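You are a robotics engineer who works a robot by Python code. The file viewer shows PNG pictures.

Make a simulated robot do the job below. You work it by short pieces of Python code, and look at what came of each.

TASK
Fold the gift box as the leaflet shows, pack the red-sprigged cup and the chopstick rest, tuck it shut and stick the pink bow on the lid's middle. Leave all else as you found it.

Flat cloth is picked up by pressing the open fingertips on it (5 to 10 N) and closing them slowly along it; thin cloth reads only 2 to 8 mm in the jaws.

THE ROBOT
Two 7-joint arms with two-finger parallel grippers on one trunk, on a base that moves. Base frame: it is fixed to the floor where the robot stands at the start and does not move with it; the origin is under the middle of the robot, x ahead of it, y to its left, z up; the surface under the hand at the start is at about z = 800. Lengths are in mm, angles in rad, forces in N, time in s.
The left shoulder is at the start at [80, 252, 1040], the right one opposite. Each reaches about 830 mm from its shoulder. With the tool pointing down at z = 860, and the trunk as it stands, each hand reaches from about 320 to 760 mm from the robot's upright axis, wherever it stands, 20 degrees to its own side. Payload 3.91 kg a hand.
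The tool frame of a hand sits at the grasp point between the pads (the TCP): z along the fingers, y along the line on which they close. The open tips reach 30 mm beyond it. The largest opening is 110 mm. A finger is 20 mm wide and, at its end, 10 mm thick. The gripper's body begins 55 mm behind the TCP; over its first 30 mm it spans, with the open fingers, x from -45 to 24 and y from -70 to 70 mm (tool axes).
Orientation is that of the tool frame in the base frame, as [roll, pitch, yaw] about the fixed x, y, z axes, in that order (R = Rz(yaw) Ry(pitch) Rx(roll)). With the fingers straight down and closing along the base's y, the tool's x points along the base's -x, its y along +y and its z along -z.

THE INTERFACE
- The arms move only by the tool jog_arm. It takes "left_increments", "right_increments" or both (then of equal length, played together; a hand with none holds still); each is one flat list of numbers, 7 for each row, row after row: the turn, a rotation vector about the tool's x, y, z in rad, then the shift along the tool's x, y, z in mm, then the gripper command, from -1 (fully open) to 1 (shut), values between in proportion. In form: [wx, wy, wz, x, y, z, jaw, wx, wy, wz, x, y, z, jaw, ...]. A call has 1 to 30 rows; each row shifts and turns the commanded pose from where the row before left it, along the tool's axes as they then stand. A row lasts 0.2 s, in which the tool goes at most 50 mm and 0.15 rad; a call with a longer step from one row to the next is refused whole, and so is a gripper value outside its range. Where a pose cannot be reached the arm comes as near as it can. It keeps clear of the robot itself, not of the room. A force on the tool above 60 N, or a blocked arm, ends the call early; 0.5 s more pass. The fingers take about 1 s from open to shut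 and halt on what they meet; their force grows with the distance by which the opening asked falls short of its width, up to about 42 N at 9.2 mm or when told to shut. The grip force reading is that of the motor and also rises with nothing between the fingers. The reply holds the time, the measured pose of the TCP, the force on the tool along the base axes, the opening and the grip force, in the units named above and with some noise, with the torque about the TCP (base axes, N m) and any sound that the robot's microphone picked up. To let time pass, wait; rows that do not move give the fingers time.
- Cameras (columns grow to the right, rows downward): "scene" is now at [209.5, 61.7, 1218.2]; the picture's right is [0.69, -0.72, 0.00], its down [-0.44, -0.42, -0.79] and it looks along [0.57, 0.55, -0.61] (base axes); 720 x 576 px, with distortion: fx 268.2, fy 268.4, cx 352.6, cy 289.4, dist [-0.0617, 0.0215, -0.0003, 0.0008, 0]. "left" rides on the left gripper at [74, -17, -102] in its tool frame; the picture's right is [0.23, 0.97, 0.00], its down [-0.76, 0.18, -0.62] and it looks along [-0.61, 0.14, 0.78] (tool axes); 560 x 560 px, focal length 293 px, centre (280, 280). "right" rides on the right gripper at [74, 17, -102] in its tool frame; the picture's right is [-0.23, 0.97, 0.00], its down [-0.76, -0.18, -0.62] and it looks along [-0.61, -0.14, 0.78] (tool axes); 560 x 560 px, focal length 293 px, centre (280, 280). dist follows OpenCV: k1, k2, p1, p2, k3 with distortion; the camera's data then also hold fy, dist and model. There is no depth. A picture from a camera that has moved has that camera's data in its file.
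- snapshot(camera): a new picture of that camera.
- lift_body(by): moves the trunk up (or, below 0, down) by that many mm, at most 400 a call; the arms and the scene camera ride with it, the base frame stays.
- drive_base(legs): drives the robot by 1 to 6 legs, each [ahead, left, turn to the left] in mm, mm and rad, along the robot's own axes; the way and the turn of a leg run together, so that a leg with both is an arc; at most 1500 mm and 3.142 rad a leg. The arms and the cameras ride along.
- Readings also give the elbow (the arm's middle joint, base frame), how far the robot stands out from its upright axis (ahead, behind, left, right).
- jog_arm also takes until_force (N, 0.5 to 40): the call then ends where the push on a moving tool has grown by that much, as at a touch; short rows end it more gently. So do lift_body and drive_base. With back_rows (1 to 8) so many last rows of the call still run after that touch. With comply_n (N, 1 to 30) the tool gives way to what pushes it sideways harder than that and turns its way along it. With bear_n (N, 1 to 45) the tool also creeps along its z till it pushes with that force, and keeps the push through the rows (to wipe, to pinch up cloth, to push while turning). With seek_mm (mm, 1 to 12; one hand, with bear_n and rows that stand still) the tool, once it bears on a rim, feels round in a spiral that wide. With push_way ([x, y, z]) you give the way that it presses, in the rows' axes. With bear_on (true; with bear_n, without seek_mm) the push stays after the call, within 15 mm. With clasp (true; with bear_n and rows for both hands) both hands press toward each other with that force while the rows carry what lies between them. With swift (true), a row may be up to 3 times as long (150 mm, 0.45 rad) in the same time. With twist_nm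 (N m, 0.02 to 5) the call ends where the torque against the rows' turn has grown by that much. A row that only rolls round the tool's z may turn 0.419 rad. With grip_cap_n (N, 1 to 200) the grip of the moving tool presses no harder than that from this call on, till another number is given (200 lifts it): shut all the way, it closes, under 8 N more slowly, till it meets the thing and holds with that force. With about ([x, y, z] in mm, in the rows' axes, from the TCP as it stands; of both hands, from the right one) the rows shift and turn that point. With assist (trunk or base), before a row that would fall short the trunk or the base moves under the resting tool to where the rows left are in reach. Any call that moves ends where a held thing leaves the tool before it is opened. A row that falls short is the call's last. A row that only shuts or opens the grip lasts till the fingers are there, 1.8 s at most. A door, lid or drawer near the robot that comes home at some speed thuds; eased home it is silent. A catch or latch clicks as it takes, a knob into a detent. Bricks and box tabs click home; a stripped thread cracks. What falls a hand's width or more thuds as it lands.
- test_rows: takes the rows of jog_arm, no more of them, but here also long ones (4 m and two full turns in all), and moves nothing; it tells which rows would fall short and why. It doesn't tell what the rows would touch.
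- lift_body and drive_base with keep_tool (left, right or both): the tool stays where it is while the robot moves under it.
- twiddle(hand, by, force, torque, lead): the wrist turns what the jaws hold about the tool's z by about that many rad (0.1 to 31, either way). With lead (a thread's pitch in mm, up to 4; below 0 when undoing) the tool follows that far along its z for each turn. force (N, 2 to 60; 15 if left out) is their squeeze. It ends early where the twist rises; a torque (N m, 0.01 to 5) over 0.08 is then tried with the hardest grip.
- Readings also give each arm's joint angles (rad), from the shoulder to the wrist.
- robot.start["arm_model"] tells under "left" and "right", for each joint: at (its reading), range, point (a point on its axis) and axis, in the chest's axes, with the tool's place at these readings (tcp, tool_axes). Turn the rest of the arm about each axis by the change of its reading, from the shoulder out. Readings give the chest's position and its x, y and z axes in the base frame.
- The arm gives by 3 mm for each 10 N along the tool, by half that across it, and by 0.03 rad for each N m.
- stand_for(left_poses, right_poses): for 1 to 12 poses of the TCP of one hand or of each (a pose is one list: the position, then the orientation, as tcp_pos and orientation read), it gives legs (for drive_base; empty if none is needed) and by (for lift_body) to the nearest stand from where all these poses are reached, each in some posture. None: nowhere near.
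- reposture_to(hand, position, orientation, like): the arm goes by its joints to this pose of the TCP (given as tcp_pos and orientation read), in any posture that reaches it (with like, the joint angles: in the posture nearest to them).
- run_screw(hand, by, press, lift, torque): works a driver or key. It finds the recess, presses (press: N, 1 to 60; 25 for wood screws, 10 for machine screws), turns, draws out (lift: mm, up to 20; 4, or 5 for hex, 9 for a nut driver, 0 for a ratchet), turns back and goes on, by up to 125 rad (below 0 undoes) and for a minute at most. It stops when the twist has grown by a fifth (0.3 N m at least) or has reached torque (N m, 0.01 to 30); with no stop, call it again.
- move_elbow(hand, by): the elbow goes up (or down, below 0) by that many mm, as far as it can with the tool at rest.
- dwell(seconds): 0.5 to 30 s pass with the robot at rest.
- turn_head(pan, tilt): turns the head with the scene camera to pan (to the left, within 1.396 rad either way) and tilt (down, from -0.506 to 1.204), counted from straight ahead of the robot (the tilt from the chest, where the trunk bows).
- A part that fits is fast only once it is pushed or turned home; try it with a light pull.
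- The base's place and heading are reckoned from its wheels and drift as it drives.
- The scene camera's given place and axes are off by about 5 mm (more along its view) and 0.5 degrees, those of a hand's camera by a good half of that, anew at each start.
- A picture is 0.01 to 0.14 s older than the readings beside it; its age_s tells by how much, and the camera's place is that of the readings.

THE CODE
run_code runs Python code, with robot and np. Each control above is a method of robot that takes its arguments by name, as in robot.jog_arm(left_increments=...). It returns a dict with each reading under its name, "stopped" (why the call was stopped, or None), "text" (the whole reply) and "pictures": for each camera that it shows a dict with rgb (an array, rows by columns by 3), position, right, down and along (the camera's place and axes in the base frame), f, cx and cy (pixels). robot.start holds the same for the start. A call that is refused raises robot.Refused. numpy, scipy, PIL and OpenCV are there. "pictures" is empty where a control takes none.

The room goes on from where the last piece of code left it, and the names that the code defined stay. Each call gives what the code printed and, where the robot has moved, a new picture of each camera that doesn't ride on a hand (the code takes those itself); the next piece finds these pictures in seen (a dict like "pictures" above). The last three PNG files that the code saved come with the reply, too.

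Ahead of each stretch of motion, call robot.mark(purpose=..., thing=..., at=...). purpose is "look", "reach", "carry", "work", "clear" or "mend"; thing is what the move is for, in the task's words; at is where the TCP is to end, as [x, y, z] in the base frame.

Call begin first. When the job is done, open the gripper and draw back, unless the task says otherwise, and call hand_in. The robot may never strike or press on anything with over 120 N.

Request:
begin()

```text
The code runs in /workdir/runs/start0.
clock: 0.0
left_tcp_pos: [326.5, 377.4, 1011.1]
left_orientation: [-3.141, 0.0, -3.141]
left_force: [0.5, 0.5, -0.2]
left_torque: [-0.01, 0.02, 0.0]
left_opening: 109.8
left_grip_force: 0.0
left_joint angles: [0.813, 1.92, 0.187, 2.293, 2.105, -1.644, 0.737]
left_elbow: [80.5, 562.3, 1165.2]
right_tcp_pos: [497.2, 33.8, 989.6]
right_orientation: [-3.141, -0.001, 3.14]
right_force: [0.5, -0.5, 0.1]
right_torque: [0.04, 0.0, 0.0]
right_opening: 109.9
right_grip_force: 0.0
right_joint angles: [2.238, 0.063, -1.243, 1.422, -1.538, 1.911, -1.765]
right_elbow: [413.3, -245.8, 1075.0]
trunk travel left (down, up): [-302.0, 213.0]
robot x, y, heading: [1.2, -0.8, -0.001]
stands out: [542.0, 315.0, 642.0, 318.0]
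chest position: [64.0, -1.3, 1051.4]
chest axes: [[0.8336, 0.0, -0.5524], [0.0, 1.0, 0.0], [0.5524, 0.0, 0.8336]]
head pan, tilt: [0.761, 0.656]
at 0 s; pictures: scene
```

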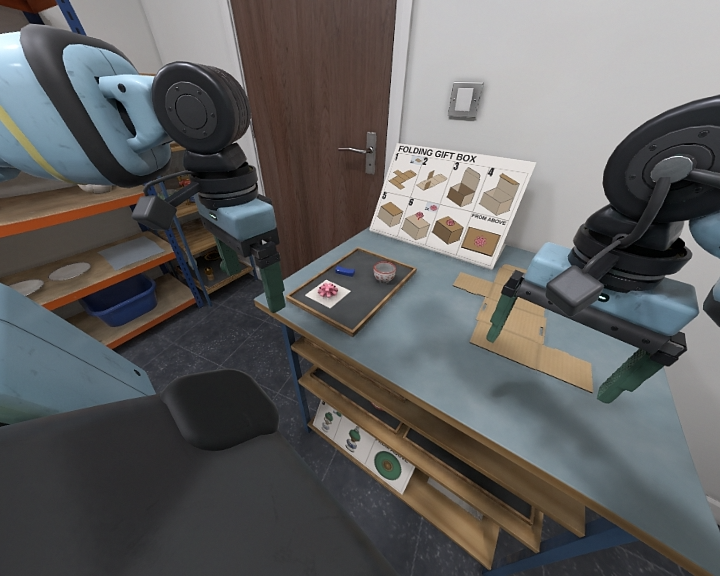

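```python
from PIL import Image
import cv2
print(robot.start.keys())
def save(p,name,crop=None,s=1):
    im=Image.fromarray(p['rgb'] if isinstance(p,dict) else p)
    if crop: im=im.crop(crop)
    if s!=1: im=im.resize((int(im.width*s),int(im.height*s)),Image.LANCZOS)
    im.save(name)
def snap(c):
    r=robot.snapshot(camera=c); return r['pictures'][c]
S0=snap('scene');L0=snap('left');R0=snap('right')
for p in (S0,L0,R0): print({k:v for k,v in p.items() if k!='rgb'})
save(S0,'s.png',(360,130,550,280),6)
save(L0,'l.png',None,1.8);save(R0,'r.png',None,1.8)
print(robot.start['arm_model'])
```

```text
dict_keys(['stopped', 'text', 'clock', 'left_tcp_pos', 'left_orientation', 'left_force', 'left_torque', 'left_opening', 'left_grip_force', 'left_joint angles', 'left_elbow', 'right_tcp_pos', 'right_orientation', 'right_force', 'right_torque', 'right_opening', 'right_grip_force', 'right_joint angles', 'right_elbow', 'trunk travel left (down, up)', 'robot x, y, heading', 'stands out', 'chest position', 'chest axes', 'head pan, tilt', 'pictures', 'arm_model'])
{'position': array([ 209.5,   61.7, 1218.2]), 'right': array([ 0.6902, -0.7236,  0.    ]), 'down': array([-0.4412, -0.4208, -0.7927]), 'along': array([ 0.5736,  0.5471, -0.6097]), 'f': 268.2, 'cx': 352.6, 'cy': 289.4, 'fy': 268.4, 'dist': array([-0.0617,  0.0215, -0.0003,  0.0008,  0.    ]), 'model': 'radial', 'age_s': 0.021}
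{'position': array([ 252.9,  361.9, 1113.4]), 'right': array([-2.279e-01,  9.737e-01,  2.000e-04]), 'down': array([0.7611, 0.178 , 0.6237]), 'along': array([ 0.6072,  0.1423, -0.7817]), 'f': 293.2, 'cx': 280.0, 'cy': 280.0, 'age_s': 0.049}
{'position': array([ 424.6,   50.1, 1093.8]), 'right': array([0.2268, 0.9739, 0.0014]), 'down': array([ 0.7617, -0.1782,  0.623 ]), 'along': array([ 0.607 , -0.1403, -0.7822]), 'f': 293.2, 'cx': 280.0, 'cy': 280.0, 'age_s': 0.027}
{'left': {'at': [0.81263, 1.91916, 0.18675, 2.29336, 2.10539, -1.64445, 0.73583], 'range': [[-1.15192, 2.96706], [-0.40143, 2.56563], [-2.56563, 2.56563], [0.03491, 2.51327], [-2.86234, 2.86234], [-2.00713, 2.00713], [-3.00197, 3.00197]], 'point': [[20.0, 182.0, 0.0], [20.0, 252.0, 0.0], [-4.7, 345.8, 23.4], [-46.0, 562.9, 103.1], [15.9, 517.0, 171.1], [136.2, 377.3, 269.3], [166.6, 377.3, 223.4]], 'axis': [[0.0, -1.0, 0.0], [0.6877, 0.0, 0.726], [0.2478, -0.94, -0.2347], [0.7982, 0.3354, -0.5004], [-0.5757, 0.6691, -0.4699], [-0.5592, -0.7415, -0.3708], [-0.5526, -0.0001, 0.8335]], 'slides': [False, False, False, False, False, False, False], 'tcp': [241.2, 377.3, 110.9], 'tool_axes': [[-0.8335, -0.0004, -0.5526], [-0.0003, 1.0, -0.0002], [0.5526, 0.0001, -0.8335]]}, 'right': {'at': [2.23664, 0.06248, -1.24267, 1.42175, -1.53816, 1.91166, -1.76366], 'range': [[-1.15192, 2.96706], [-0.40143, 2.56563], [-2.56563, 2.56563], [0.03491, 2.51327], [-2.86234, 2.86234], [-2.00713, 2.00713], [-3.00197, 3.00197]], 'point': [[20.0, -182.0, 0.0], [20.0, -252.0, 0.0], [98.4, -258.2, 61.6], [276.6, -244.5, 213.9], [297.2, -159.6, 268.1], [290.0, 33.6, 347.1], [320.4, 33.6, 301.3]], 'axis': [[0.0, -1.0, 0.0], [0.6178, 0.0, -0.7864], [0.7848, -0.0625, 0.6165], [-0.6006, -0.3217, 0.732], [-0.0344, 0.925, 0.3783], [-0.8179, 0.1915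, -0.5425], [0.5527, 0.0, -0.8333]], 'slides': [False, False, False, False, False, False, False], 'tcp': [395.0, 33.6, 188.8], 'tool_axes': [[-0.8333, -0.0002, -0.5527], [-0.0002, 1.0, -0.0001], [0.5527, 0.0, -0.8333]]}}
at 0 s; pictures: s.png, l.png, r.png
```

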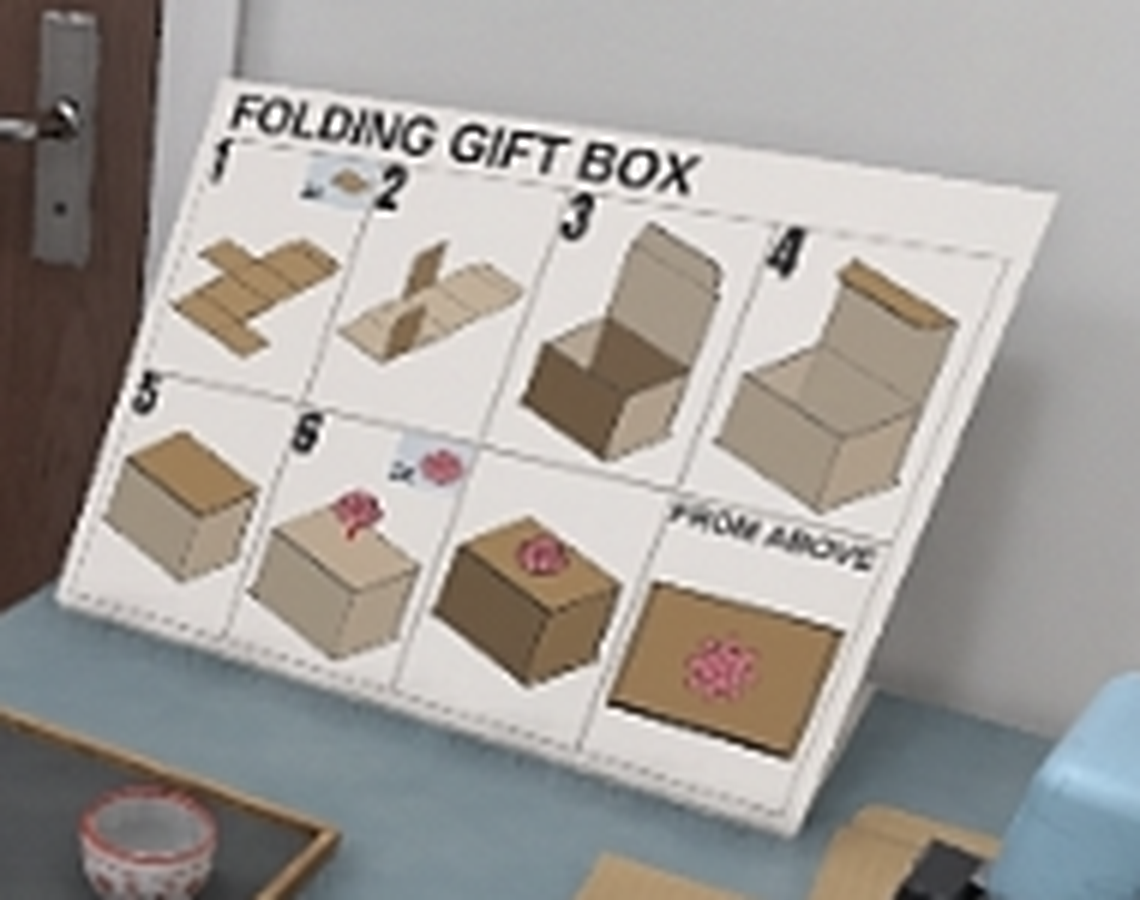

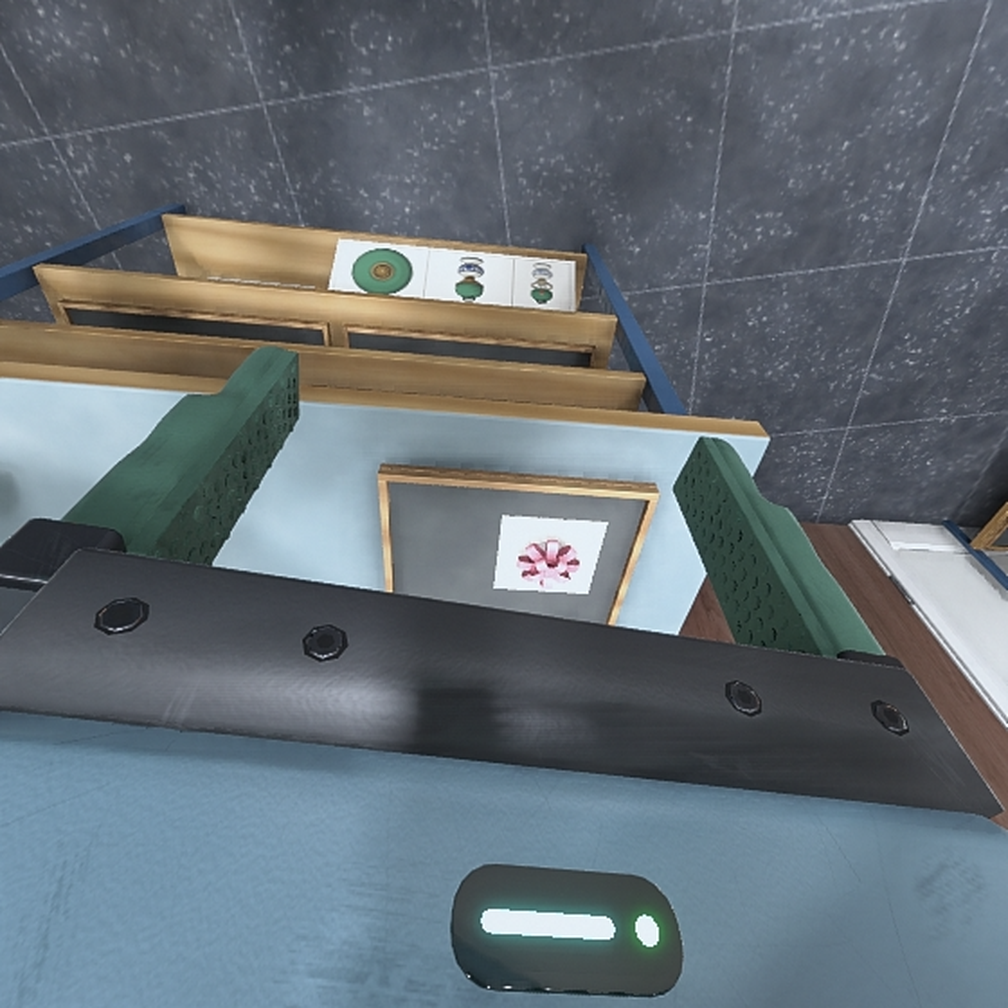

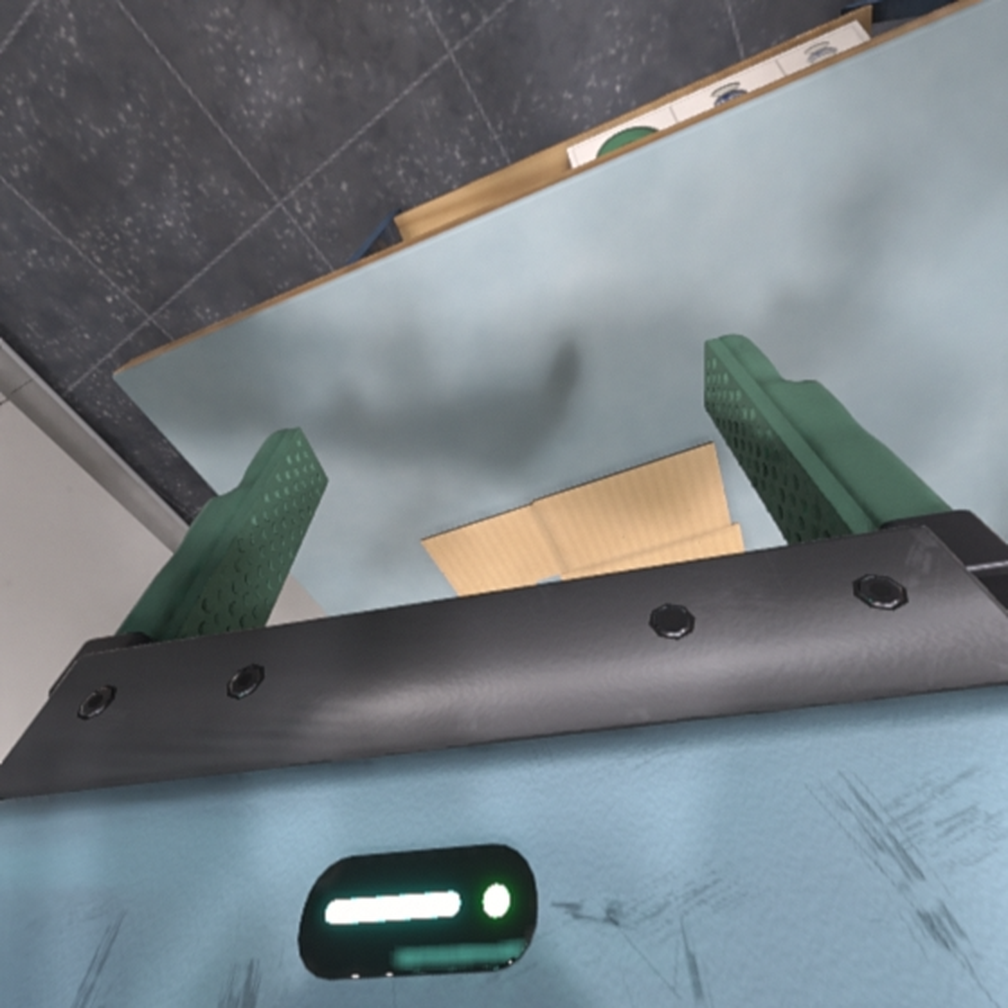

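```python
from scipy.spatial.transform import Rotation as Rot
def proj(p,P):
    P=np.asarray(P,float); d=P-p['position']
    x=d@p['right'];y=d@p['down'];z=d@p['along']
    x=x/z;y=y/z
    if 'dist' in p:
        k1,k2,p1,p2,k3=p['dist'];r2=x*x+y*y
        g=1+k1*r2+k2*r2*r2+k3*r2**3
        x,y=x*g+2*p1*x*y+p2*(r2+2*x*x), y*g+p1*(r2+2*y*y)+2*p2*x*y
    return np.stack([p['cx']+p['f']*x,p['cy']+p.get('fy',p['f'])*y],-1)
def ray(p,u,v):
    if 'dist' in p:
        K=np.array([[p['f'],0,p['cx']],[0,p['fy'],p['cy']],[0,0,1]])
        x,y=cv2.undistortPointsIter(np.array([[[u,v]]],float),K,np.array(p['dist']),None,None,(3,100,1e-9))[0,0]
    else: x=(u-p['cx'])/p['f'];y=(v-p['cy'])/p['f']
    d=p['right']*x+p['down']*y+p['along'];return d/np.linalg.norm(d)
def bp(p,u,v,z=800):
    d=ray(p,u,v);return p['position']+d*(z-p['position'][2])/d[2]
def tri(*obs):
    A=np.zeros((3,3));b=np.zeros(3)
    for p,u,v in obs:
        d=ray(p,u,v);M=np.eye(3)-np.outer(d,d);A+=M;b+=M@p['position']
    X=np.linalg.solve(A,b)
    return X,[np.round(proj(p,X)-[u,v],1) for p,u,v in obs]
def plane_img(p,O,U,V,w,h,s):
    a,b=np.meshgrid(np.arange(int(w*s))/s,np.arange(int(h*s))/s)
    P=np.asarray(O)+a[...,None]*np.asarray(U)+b[...,None]*np.asarray(V)
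    uv=proj(p,P).astype(np.float32)
    return cv2.remap(p['rgb'],uv[...,0],uv[...,1],cv2.INTER_CUBIC)
def top(p,x0,x1,y0,y1,z=800,s=2.5,grid=50):
    im=plane_img(p,[x1,y1,z],[0,-1,0],[-1,0,0],y1-y0,x1-x0,s).copy()
    if grid:
      for x in range(int(np.ceil(x0/grid))*grid,int(x1),grid):
        for y in range(int(np.ceil(y0/grid))*grid,int(y1),grid):
            cv2.drawMarker(im,(int((y1-y)*s),int((x1-x)*s)),(255,0,0),cv2.MARKER_CROSS,7,1)
        cv2.putText(im,str(x),(2,int((x1-x)*s)),0,0.45,(255,255,0),1)
      for y in range(int(np.ceil(y0/grid))*grid,int(y1),grid):
        cv2.putText(im,str(y),(int((y1-y)*s)-10,12),0,0.45,(255,255,0),1)
    return im
def avg(c,n=6):
    ps=[snap(c) for i in range(n)];p=dict(ps[-1]);p['rgb']=np.mean([q['rgb'] for q in ps],0).round().astype(np.uint8)
    for k in('position','right','down','along'):p[k]=np.mean([q[k] for q in ps],0)
    return p
np.set_printoptions(precision=3,suppress=True,linewidth=160)
S0=avg('scene',8)
save(top(S0,380,900,-150,560,s=1.9),'t.png')
save(S0,'s.png',(440,250,620,410),6)
src=np.float32([[360+226/6,130+78/6],[360+1060/6,130+193/6],[360+797/6,130+836/6],[360+56/6,130+602/6]])-0.5
H=cv2.getPerspectiveTransform(src,np.float32([[0,0],[1400,0],[1400,950],[0,950]]))
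save(cv2.warpPerspective(S0['rgb'],H,(1400,950),flags=cv2.INTER_LANCZOS4),'leaf.png')
```

```text
at 0 s; pictures: t.png, s.png, leaf.png
```

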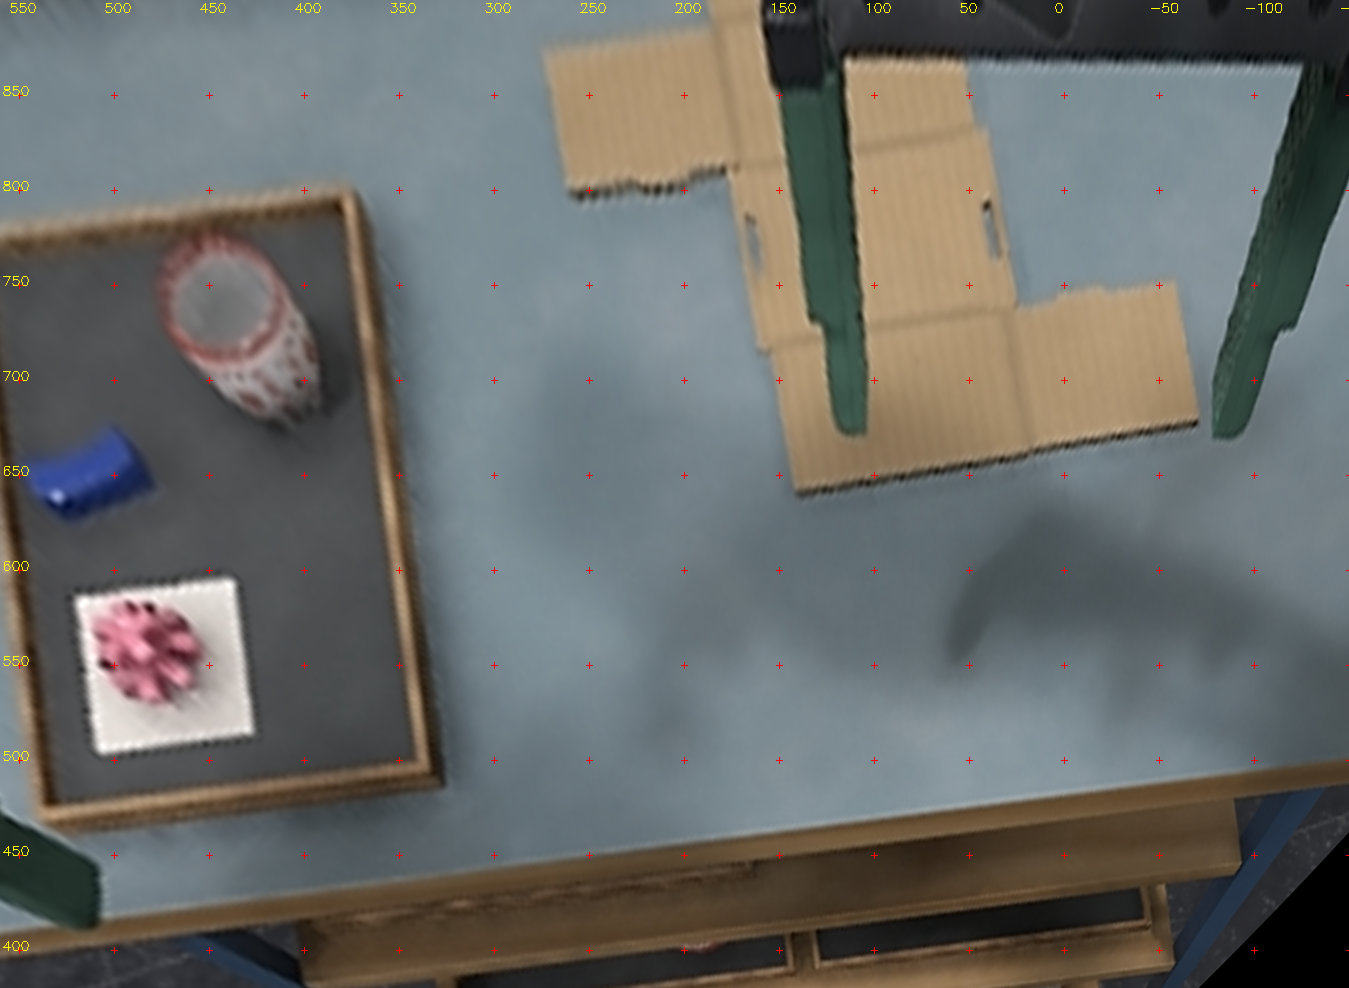

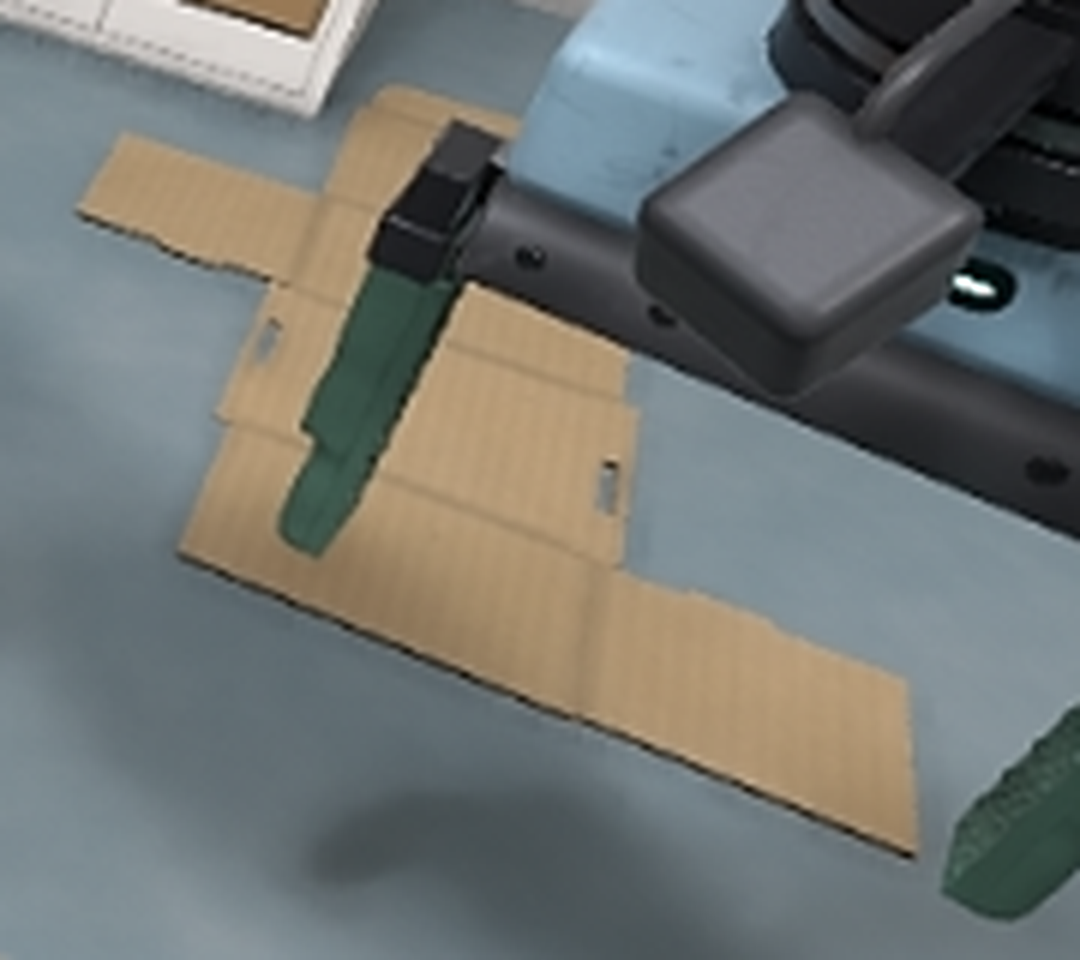

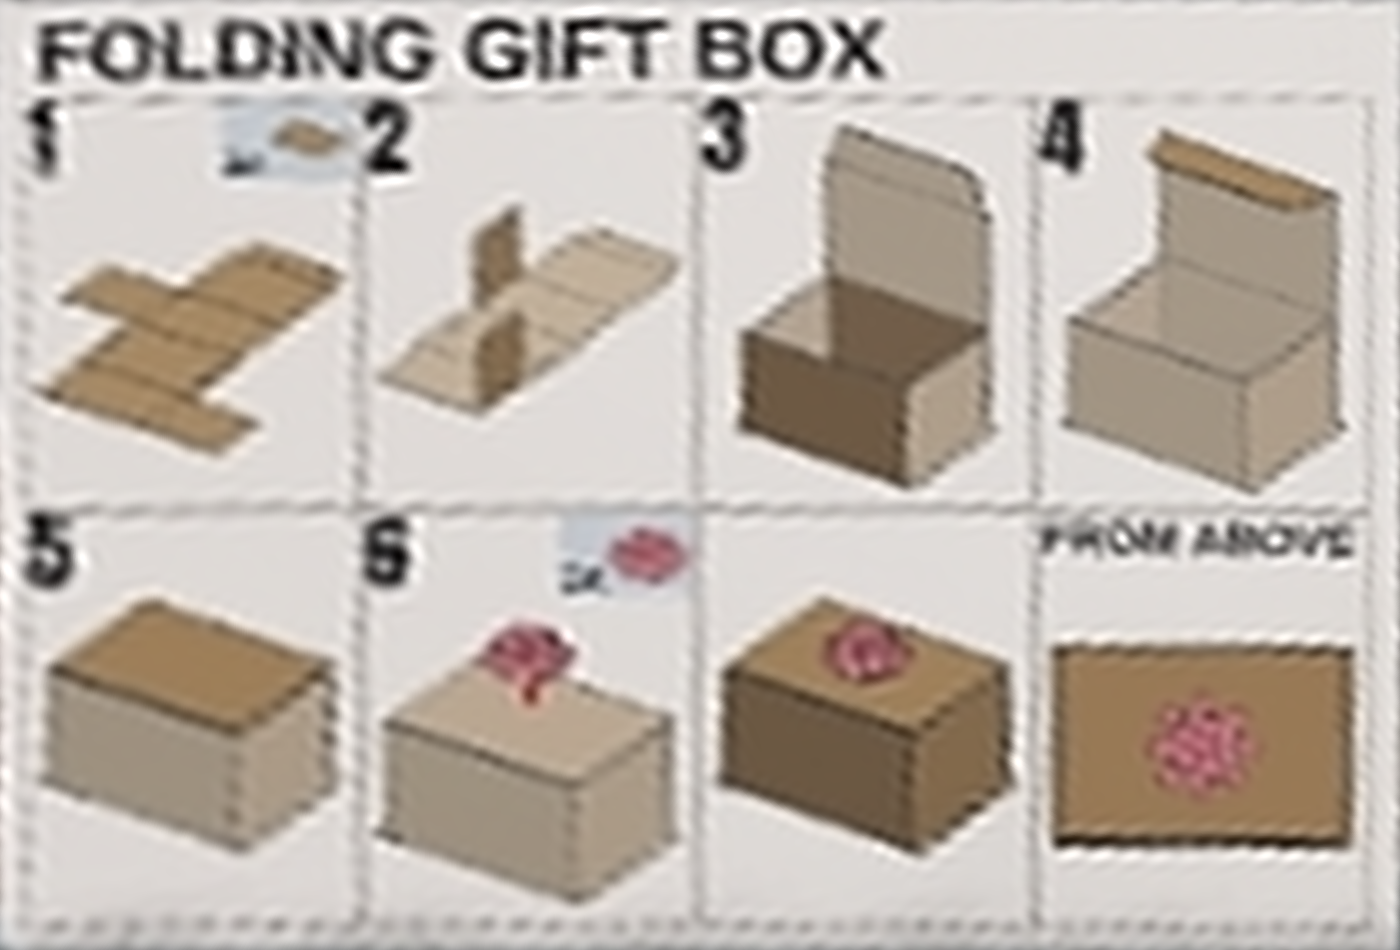

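```python
R0=avg('right');L0=avg('left')
for n,a,b in [('flapR',(917,853),(421,540)),('FL',(178,550),(712,443)),('crease',(578,713),(532,502)),('baseFL',(216,414),(738,523))]:
    print(n,tri((S0,440+a[0]/6-.5,250+a[1]/6-.5),(R0,b[0]/1.8-.5,b[1]/1.8-.5)))
save(R0,'r.png',(220,225,430,345),6)
save(L0,'l.png',(195,225,445,365),5)
save(S0,'s.png',(245,235,425,345),7)
```

```text
flapR (array([649.34 , -61.44 , 826.633]), [array([-0.7, -0. ]), array([-0.5,  0.5])])
FL (array([620.531, 136.328, 819.464]), [array([0.5, 0.9]), array([1.7, 0.6])])
crease (array([627.646,  21.156, 834.115]), [array([0.4, 0.2]), array([ 0.5, -0.1])])
baseFL (array([692.673, 154.945, 817.969]), [array([0.3, 0.9]), array([1.5, 1. ])])
at 0 s; pictures: r.png, l.png, s.png
```

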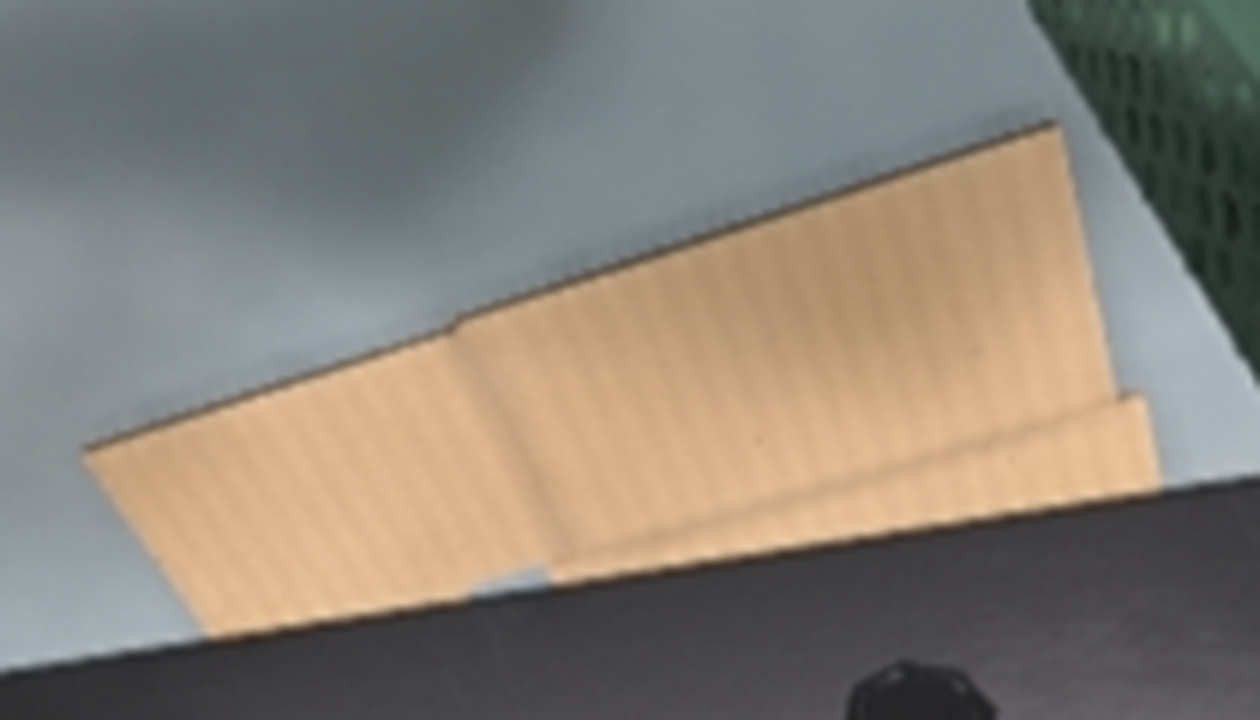

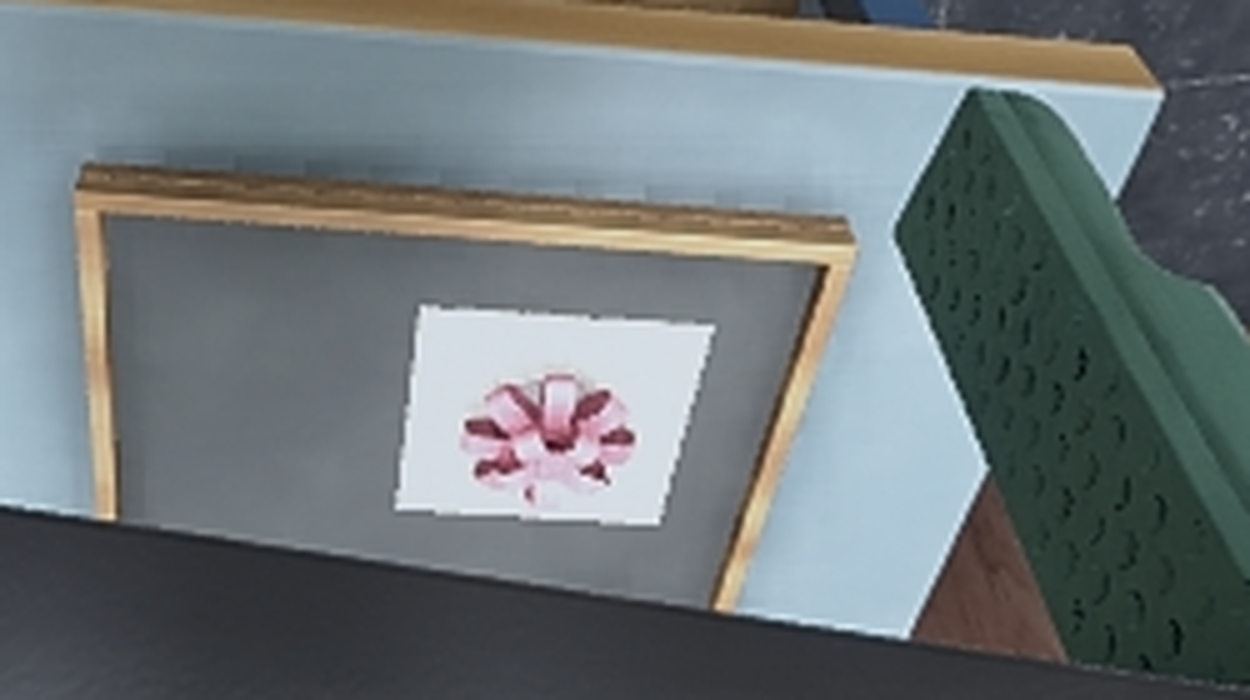

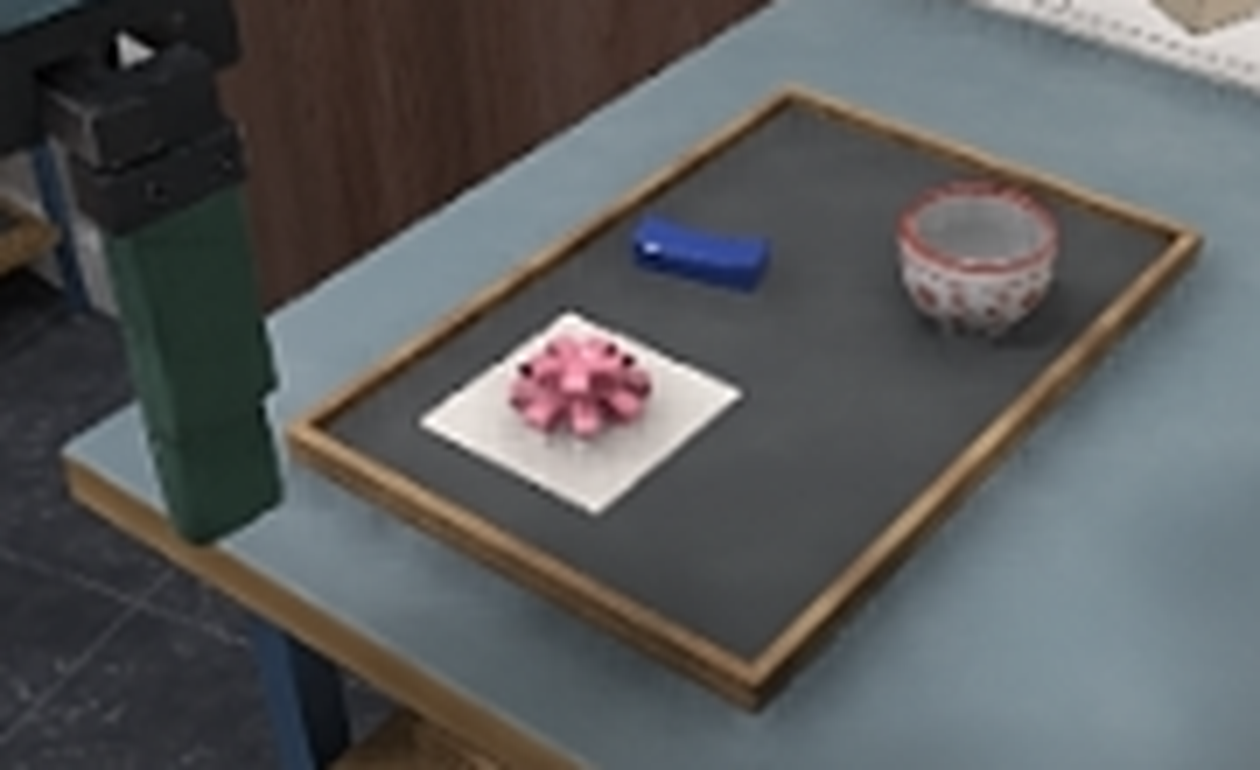

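```python
for n,a,b in [('nr',(596,514),(421,305)),('nl',(418,422),(716,325)),('fl',(570,312),(661,524)),('fr',(744,394),(395,509)),('tab',(63,455),(1163,91)),('trayNR',(755,686),(75,186)),('trayNL',(289,431),(857,243))]:
    print(n,tri((S0,245+a[0]/7-.5,235+a[1]/7-.5),(L0,195+b[0]/5-.5,225+b[1]/5-.5)))
save(top(S0,350,1200,-500,700,s=1.1,grid=100),'t.png')
save(top(R0,350,1200,-500,700,s=1.1,grid=100),'t2.png')
save(S0,'s.png',None,2)
```

```text
nr (array([505.248, 418.907, 806.526]), [array([-0.7,  1.3]), array([-0.2,  2.4])])
nl (array([495.286, 500.786, 805.177]), [array([-0.7,  1.4]), array([-0.2,  2.7])])
fl (array([579.094, 514.058, 802.604]), [array([-0.5,  1.3]), array([0. , 2.4])])
fr (array([587.669, 429.949, 804.719]), [array([-0.4,  1. ]), array([-0. ,  1.7])])
tab (array([401.944, 585.538, 798.258]), [array([-1.1,  1.1]), array([-1. ,  2.9])])
trayNR (array([481.725, 324.201, 812.941]), [array([-0.8,  1.3]), array([-0.3,  2.4])])
trayNL (array([457.917, 525.339, 808.862]), [array([-1. ,  1.5]), array([-0.5,  3.2])])
at 0 s; pictures: t.png, t2.png, s.png
```

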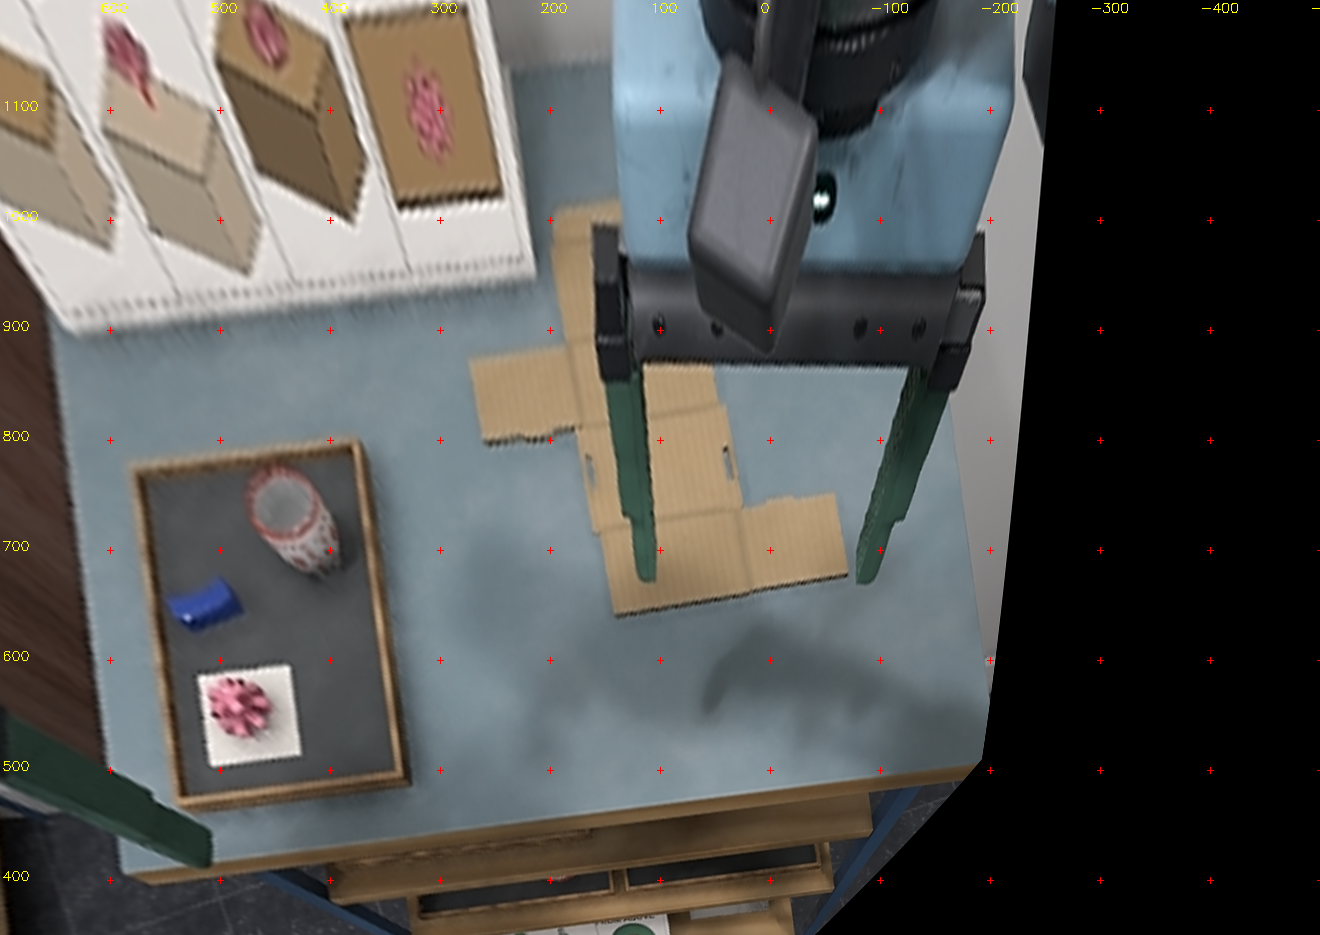

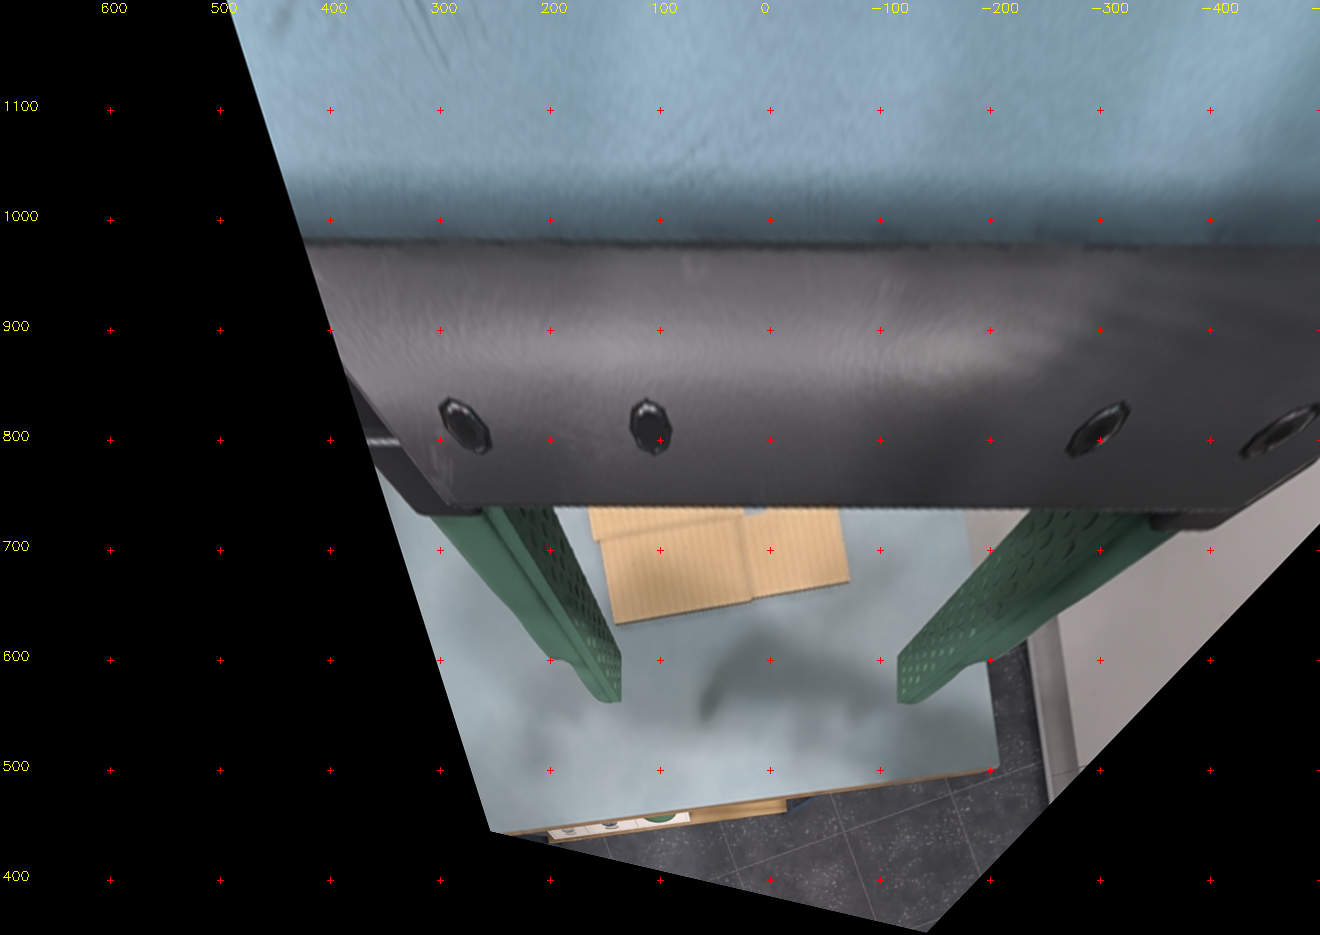

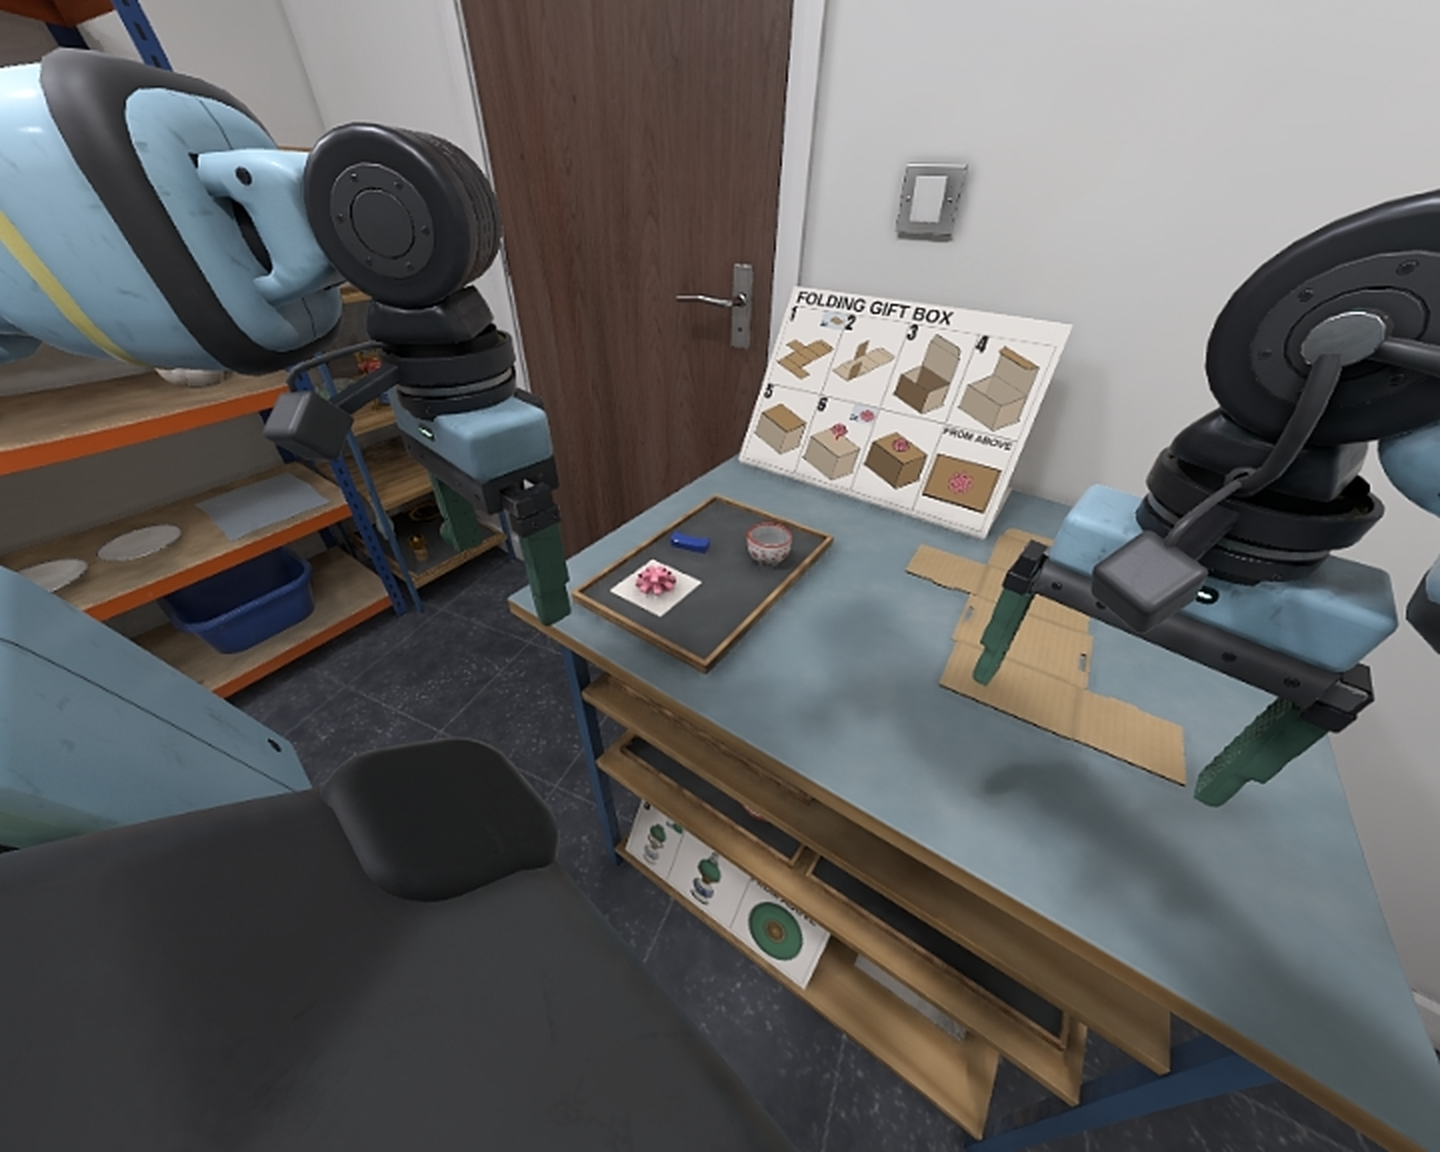

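```python
RD=np.diag([-1.,1,-1])
def Rz(a):return Rot.from_euler('z',a,degrees=True).as_matrix()
def Ry(a):return Rot.from_euler('y',a,degrees=True).as_matrix()
def Rx(a):return Rot.from_euler('x',a,degrees=True).as_matrix()
def eul(R):return Rot.from_matrix(R).as_euler('xyz').tolist()
BO=np.array([768,97,800.]);BY=9.5
def B(u,v,z):return BO+Rz(BY)@np.array([u,v,z],float)
def toB(P):return (np.asarray(P)-BO)@Rz(BY)
# away: top of the hand leans away from the robot; left: top leans to the left; spin about the tool axis
def ori(away=0,left=0,spin=0):return Rz(BY)@Ry(away)@Rx(-left)@Rz(spin)@RD
def pose(tip,R):return [*map(float,tip-30*R[:,2]),*eul(R)]
for name,ps in [('L vert',[pose(B(106,62,55),ori())]),('L away30',[pose(B(106,62,45),ori(30))]),('L toward15',[pose(B(106,62,55),ori(-15))]),('cup',[pose(np.array([700,415,815.]),ori())]),('far',[pose(np.array([1000,252,815.]),ori())])]:
    r=robot.stand_for(left_poses=ps);print(name,r['text'] if isinstance(r,dict) else r)
print([m for m in dir(robot) if not m.startswith('_')])
r=robot.test_rows(right_increments=[0,0,0,-330,0,150,1]);print(r['text'])
r=robot.test_rows(right_increments=[0,0,0,-200,0,150,1]);print(r['text'])
```

```text
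L vert legs: [[225.0, 0.0, 0.0], [0.0, 0.0, -0.262]]
by: 0.0
L away30 legs: [[225.0, 0.0, 0.0], [0.0, 0.0, -1.047]]
by: 0.0
L toward15 legs: [[225.0, 0.0, 0.0]]
by: 0.0
cup legs: [[150.0, 0.0, 0.0]]
by: 0.0
far legs: [[225.0, 75.0, 0.0], [0.0, 0.0, -1.047]]
by: 0.0
['Refused', 'start']
right hand would fall short: row 1 (row 1: the arm would meet the robot's body; short by 205.0 mm and 0.0 rad; no clear posture reaches the last pose from here; it does with the base 300.0 mm ahead and 0.0 to the left; with assist the robot looks for a place from which the rows are in reach)
right hand would fall short: row 1 (row 1: the arm would meet the robot's body; short by 62.0 mm and 0.0 rad; no clear posture reaches the last pose from here; it does with the base 100.0 mm ahead and 0.0 to the left; it does with the tool turned by [0.367, -0.367, 0.0] rad about the base axes; with assist the robot looks for a place from which the rows are in reach)
at 0 s; pictures: scene
```

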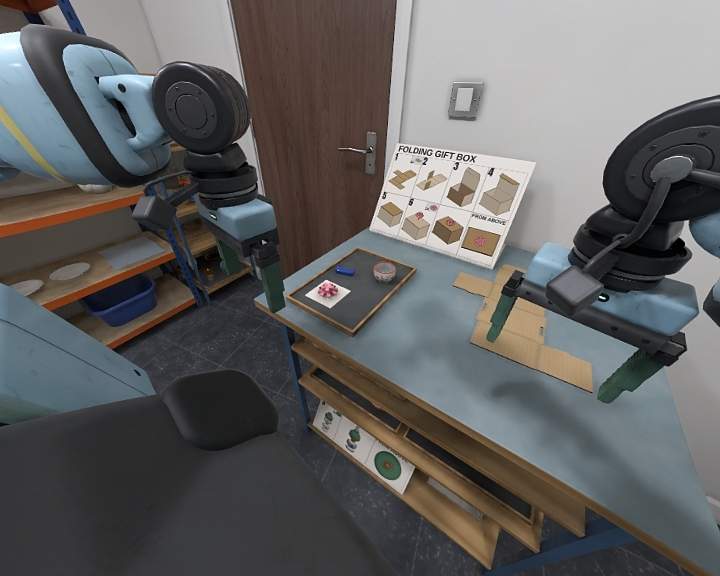

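```python
a=top(L0,-100,800,-500,800,z=0,s=0.55,grid=100);b=top(L0,-100,800,-500,800,z=280,s=0.55,grid=100)
c=top(S0,-100,800,-500,800,z=0,s=0.55,grid=100);d=top(R0,-100,800,-500,800,z=0,s=0.55,grid=100)
save(np.vstack([np.hstack([a,b]),np.hstack([c,d])]),'t.png')
```

```text
at 0 s; pictures: t.png
```

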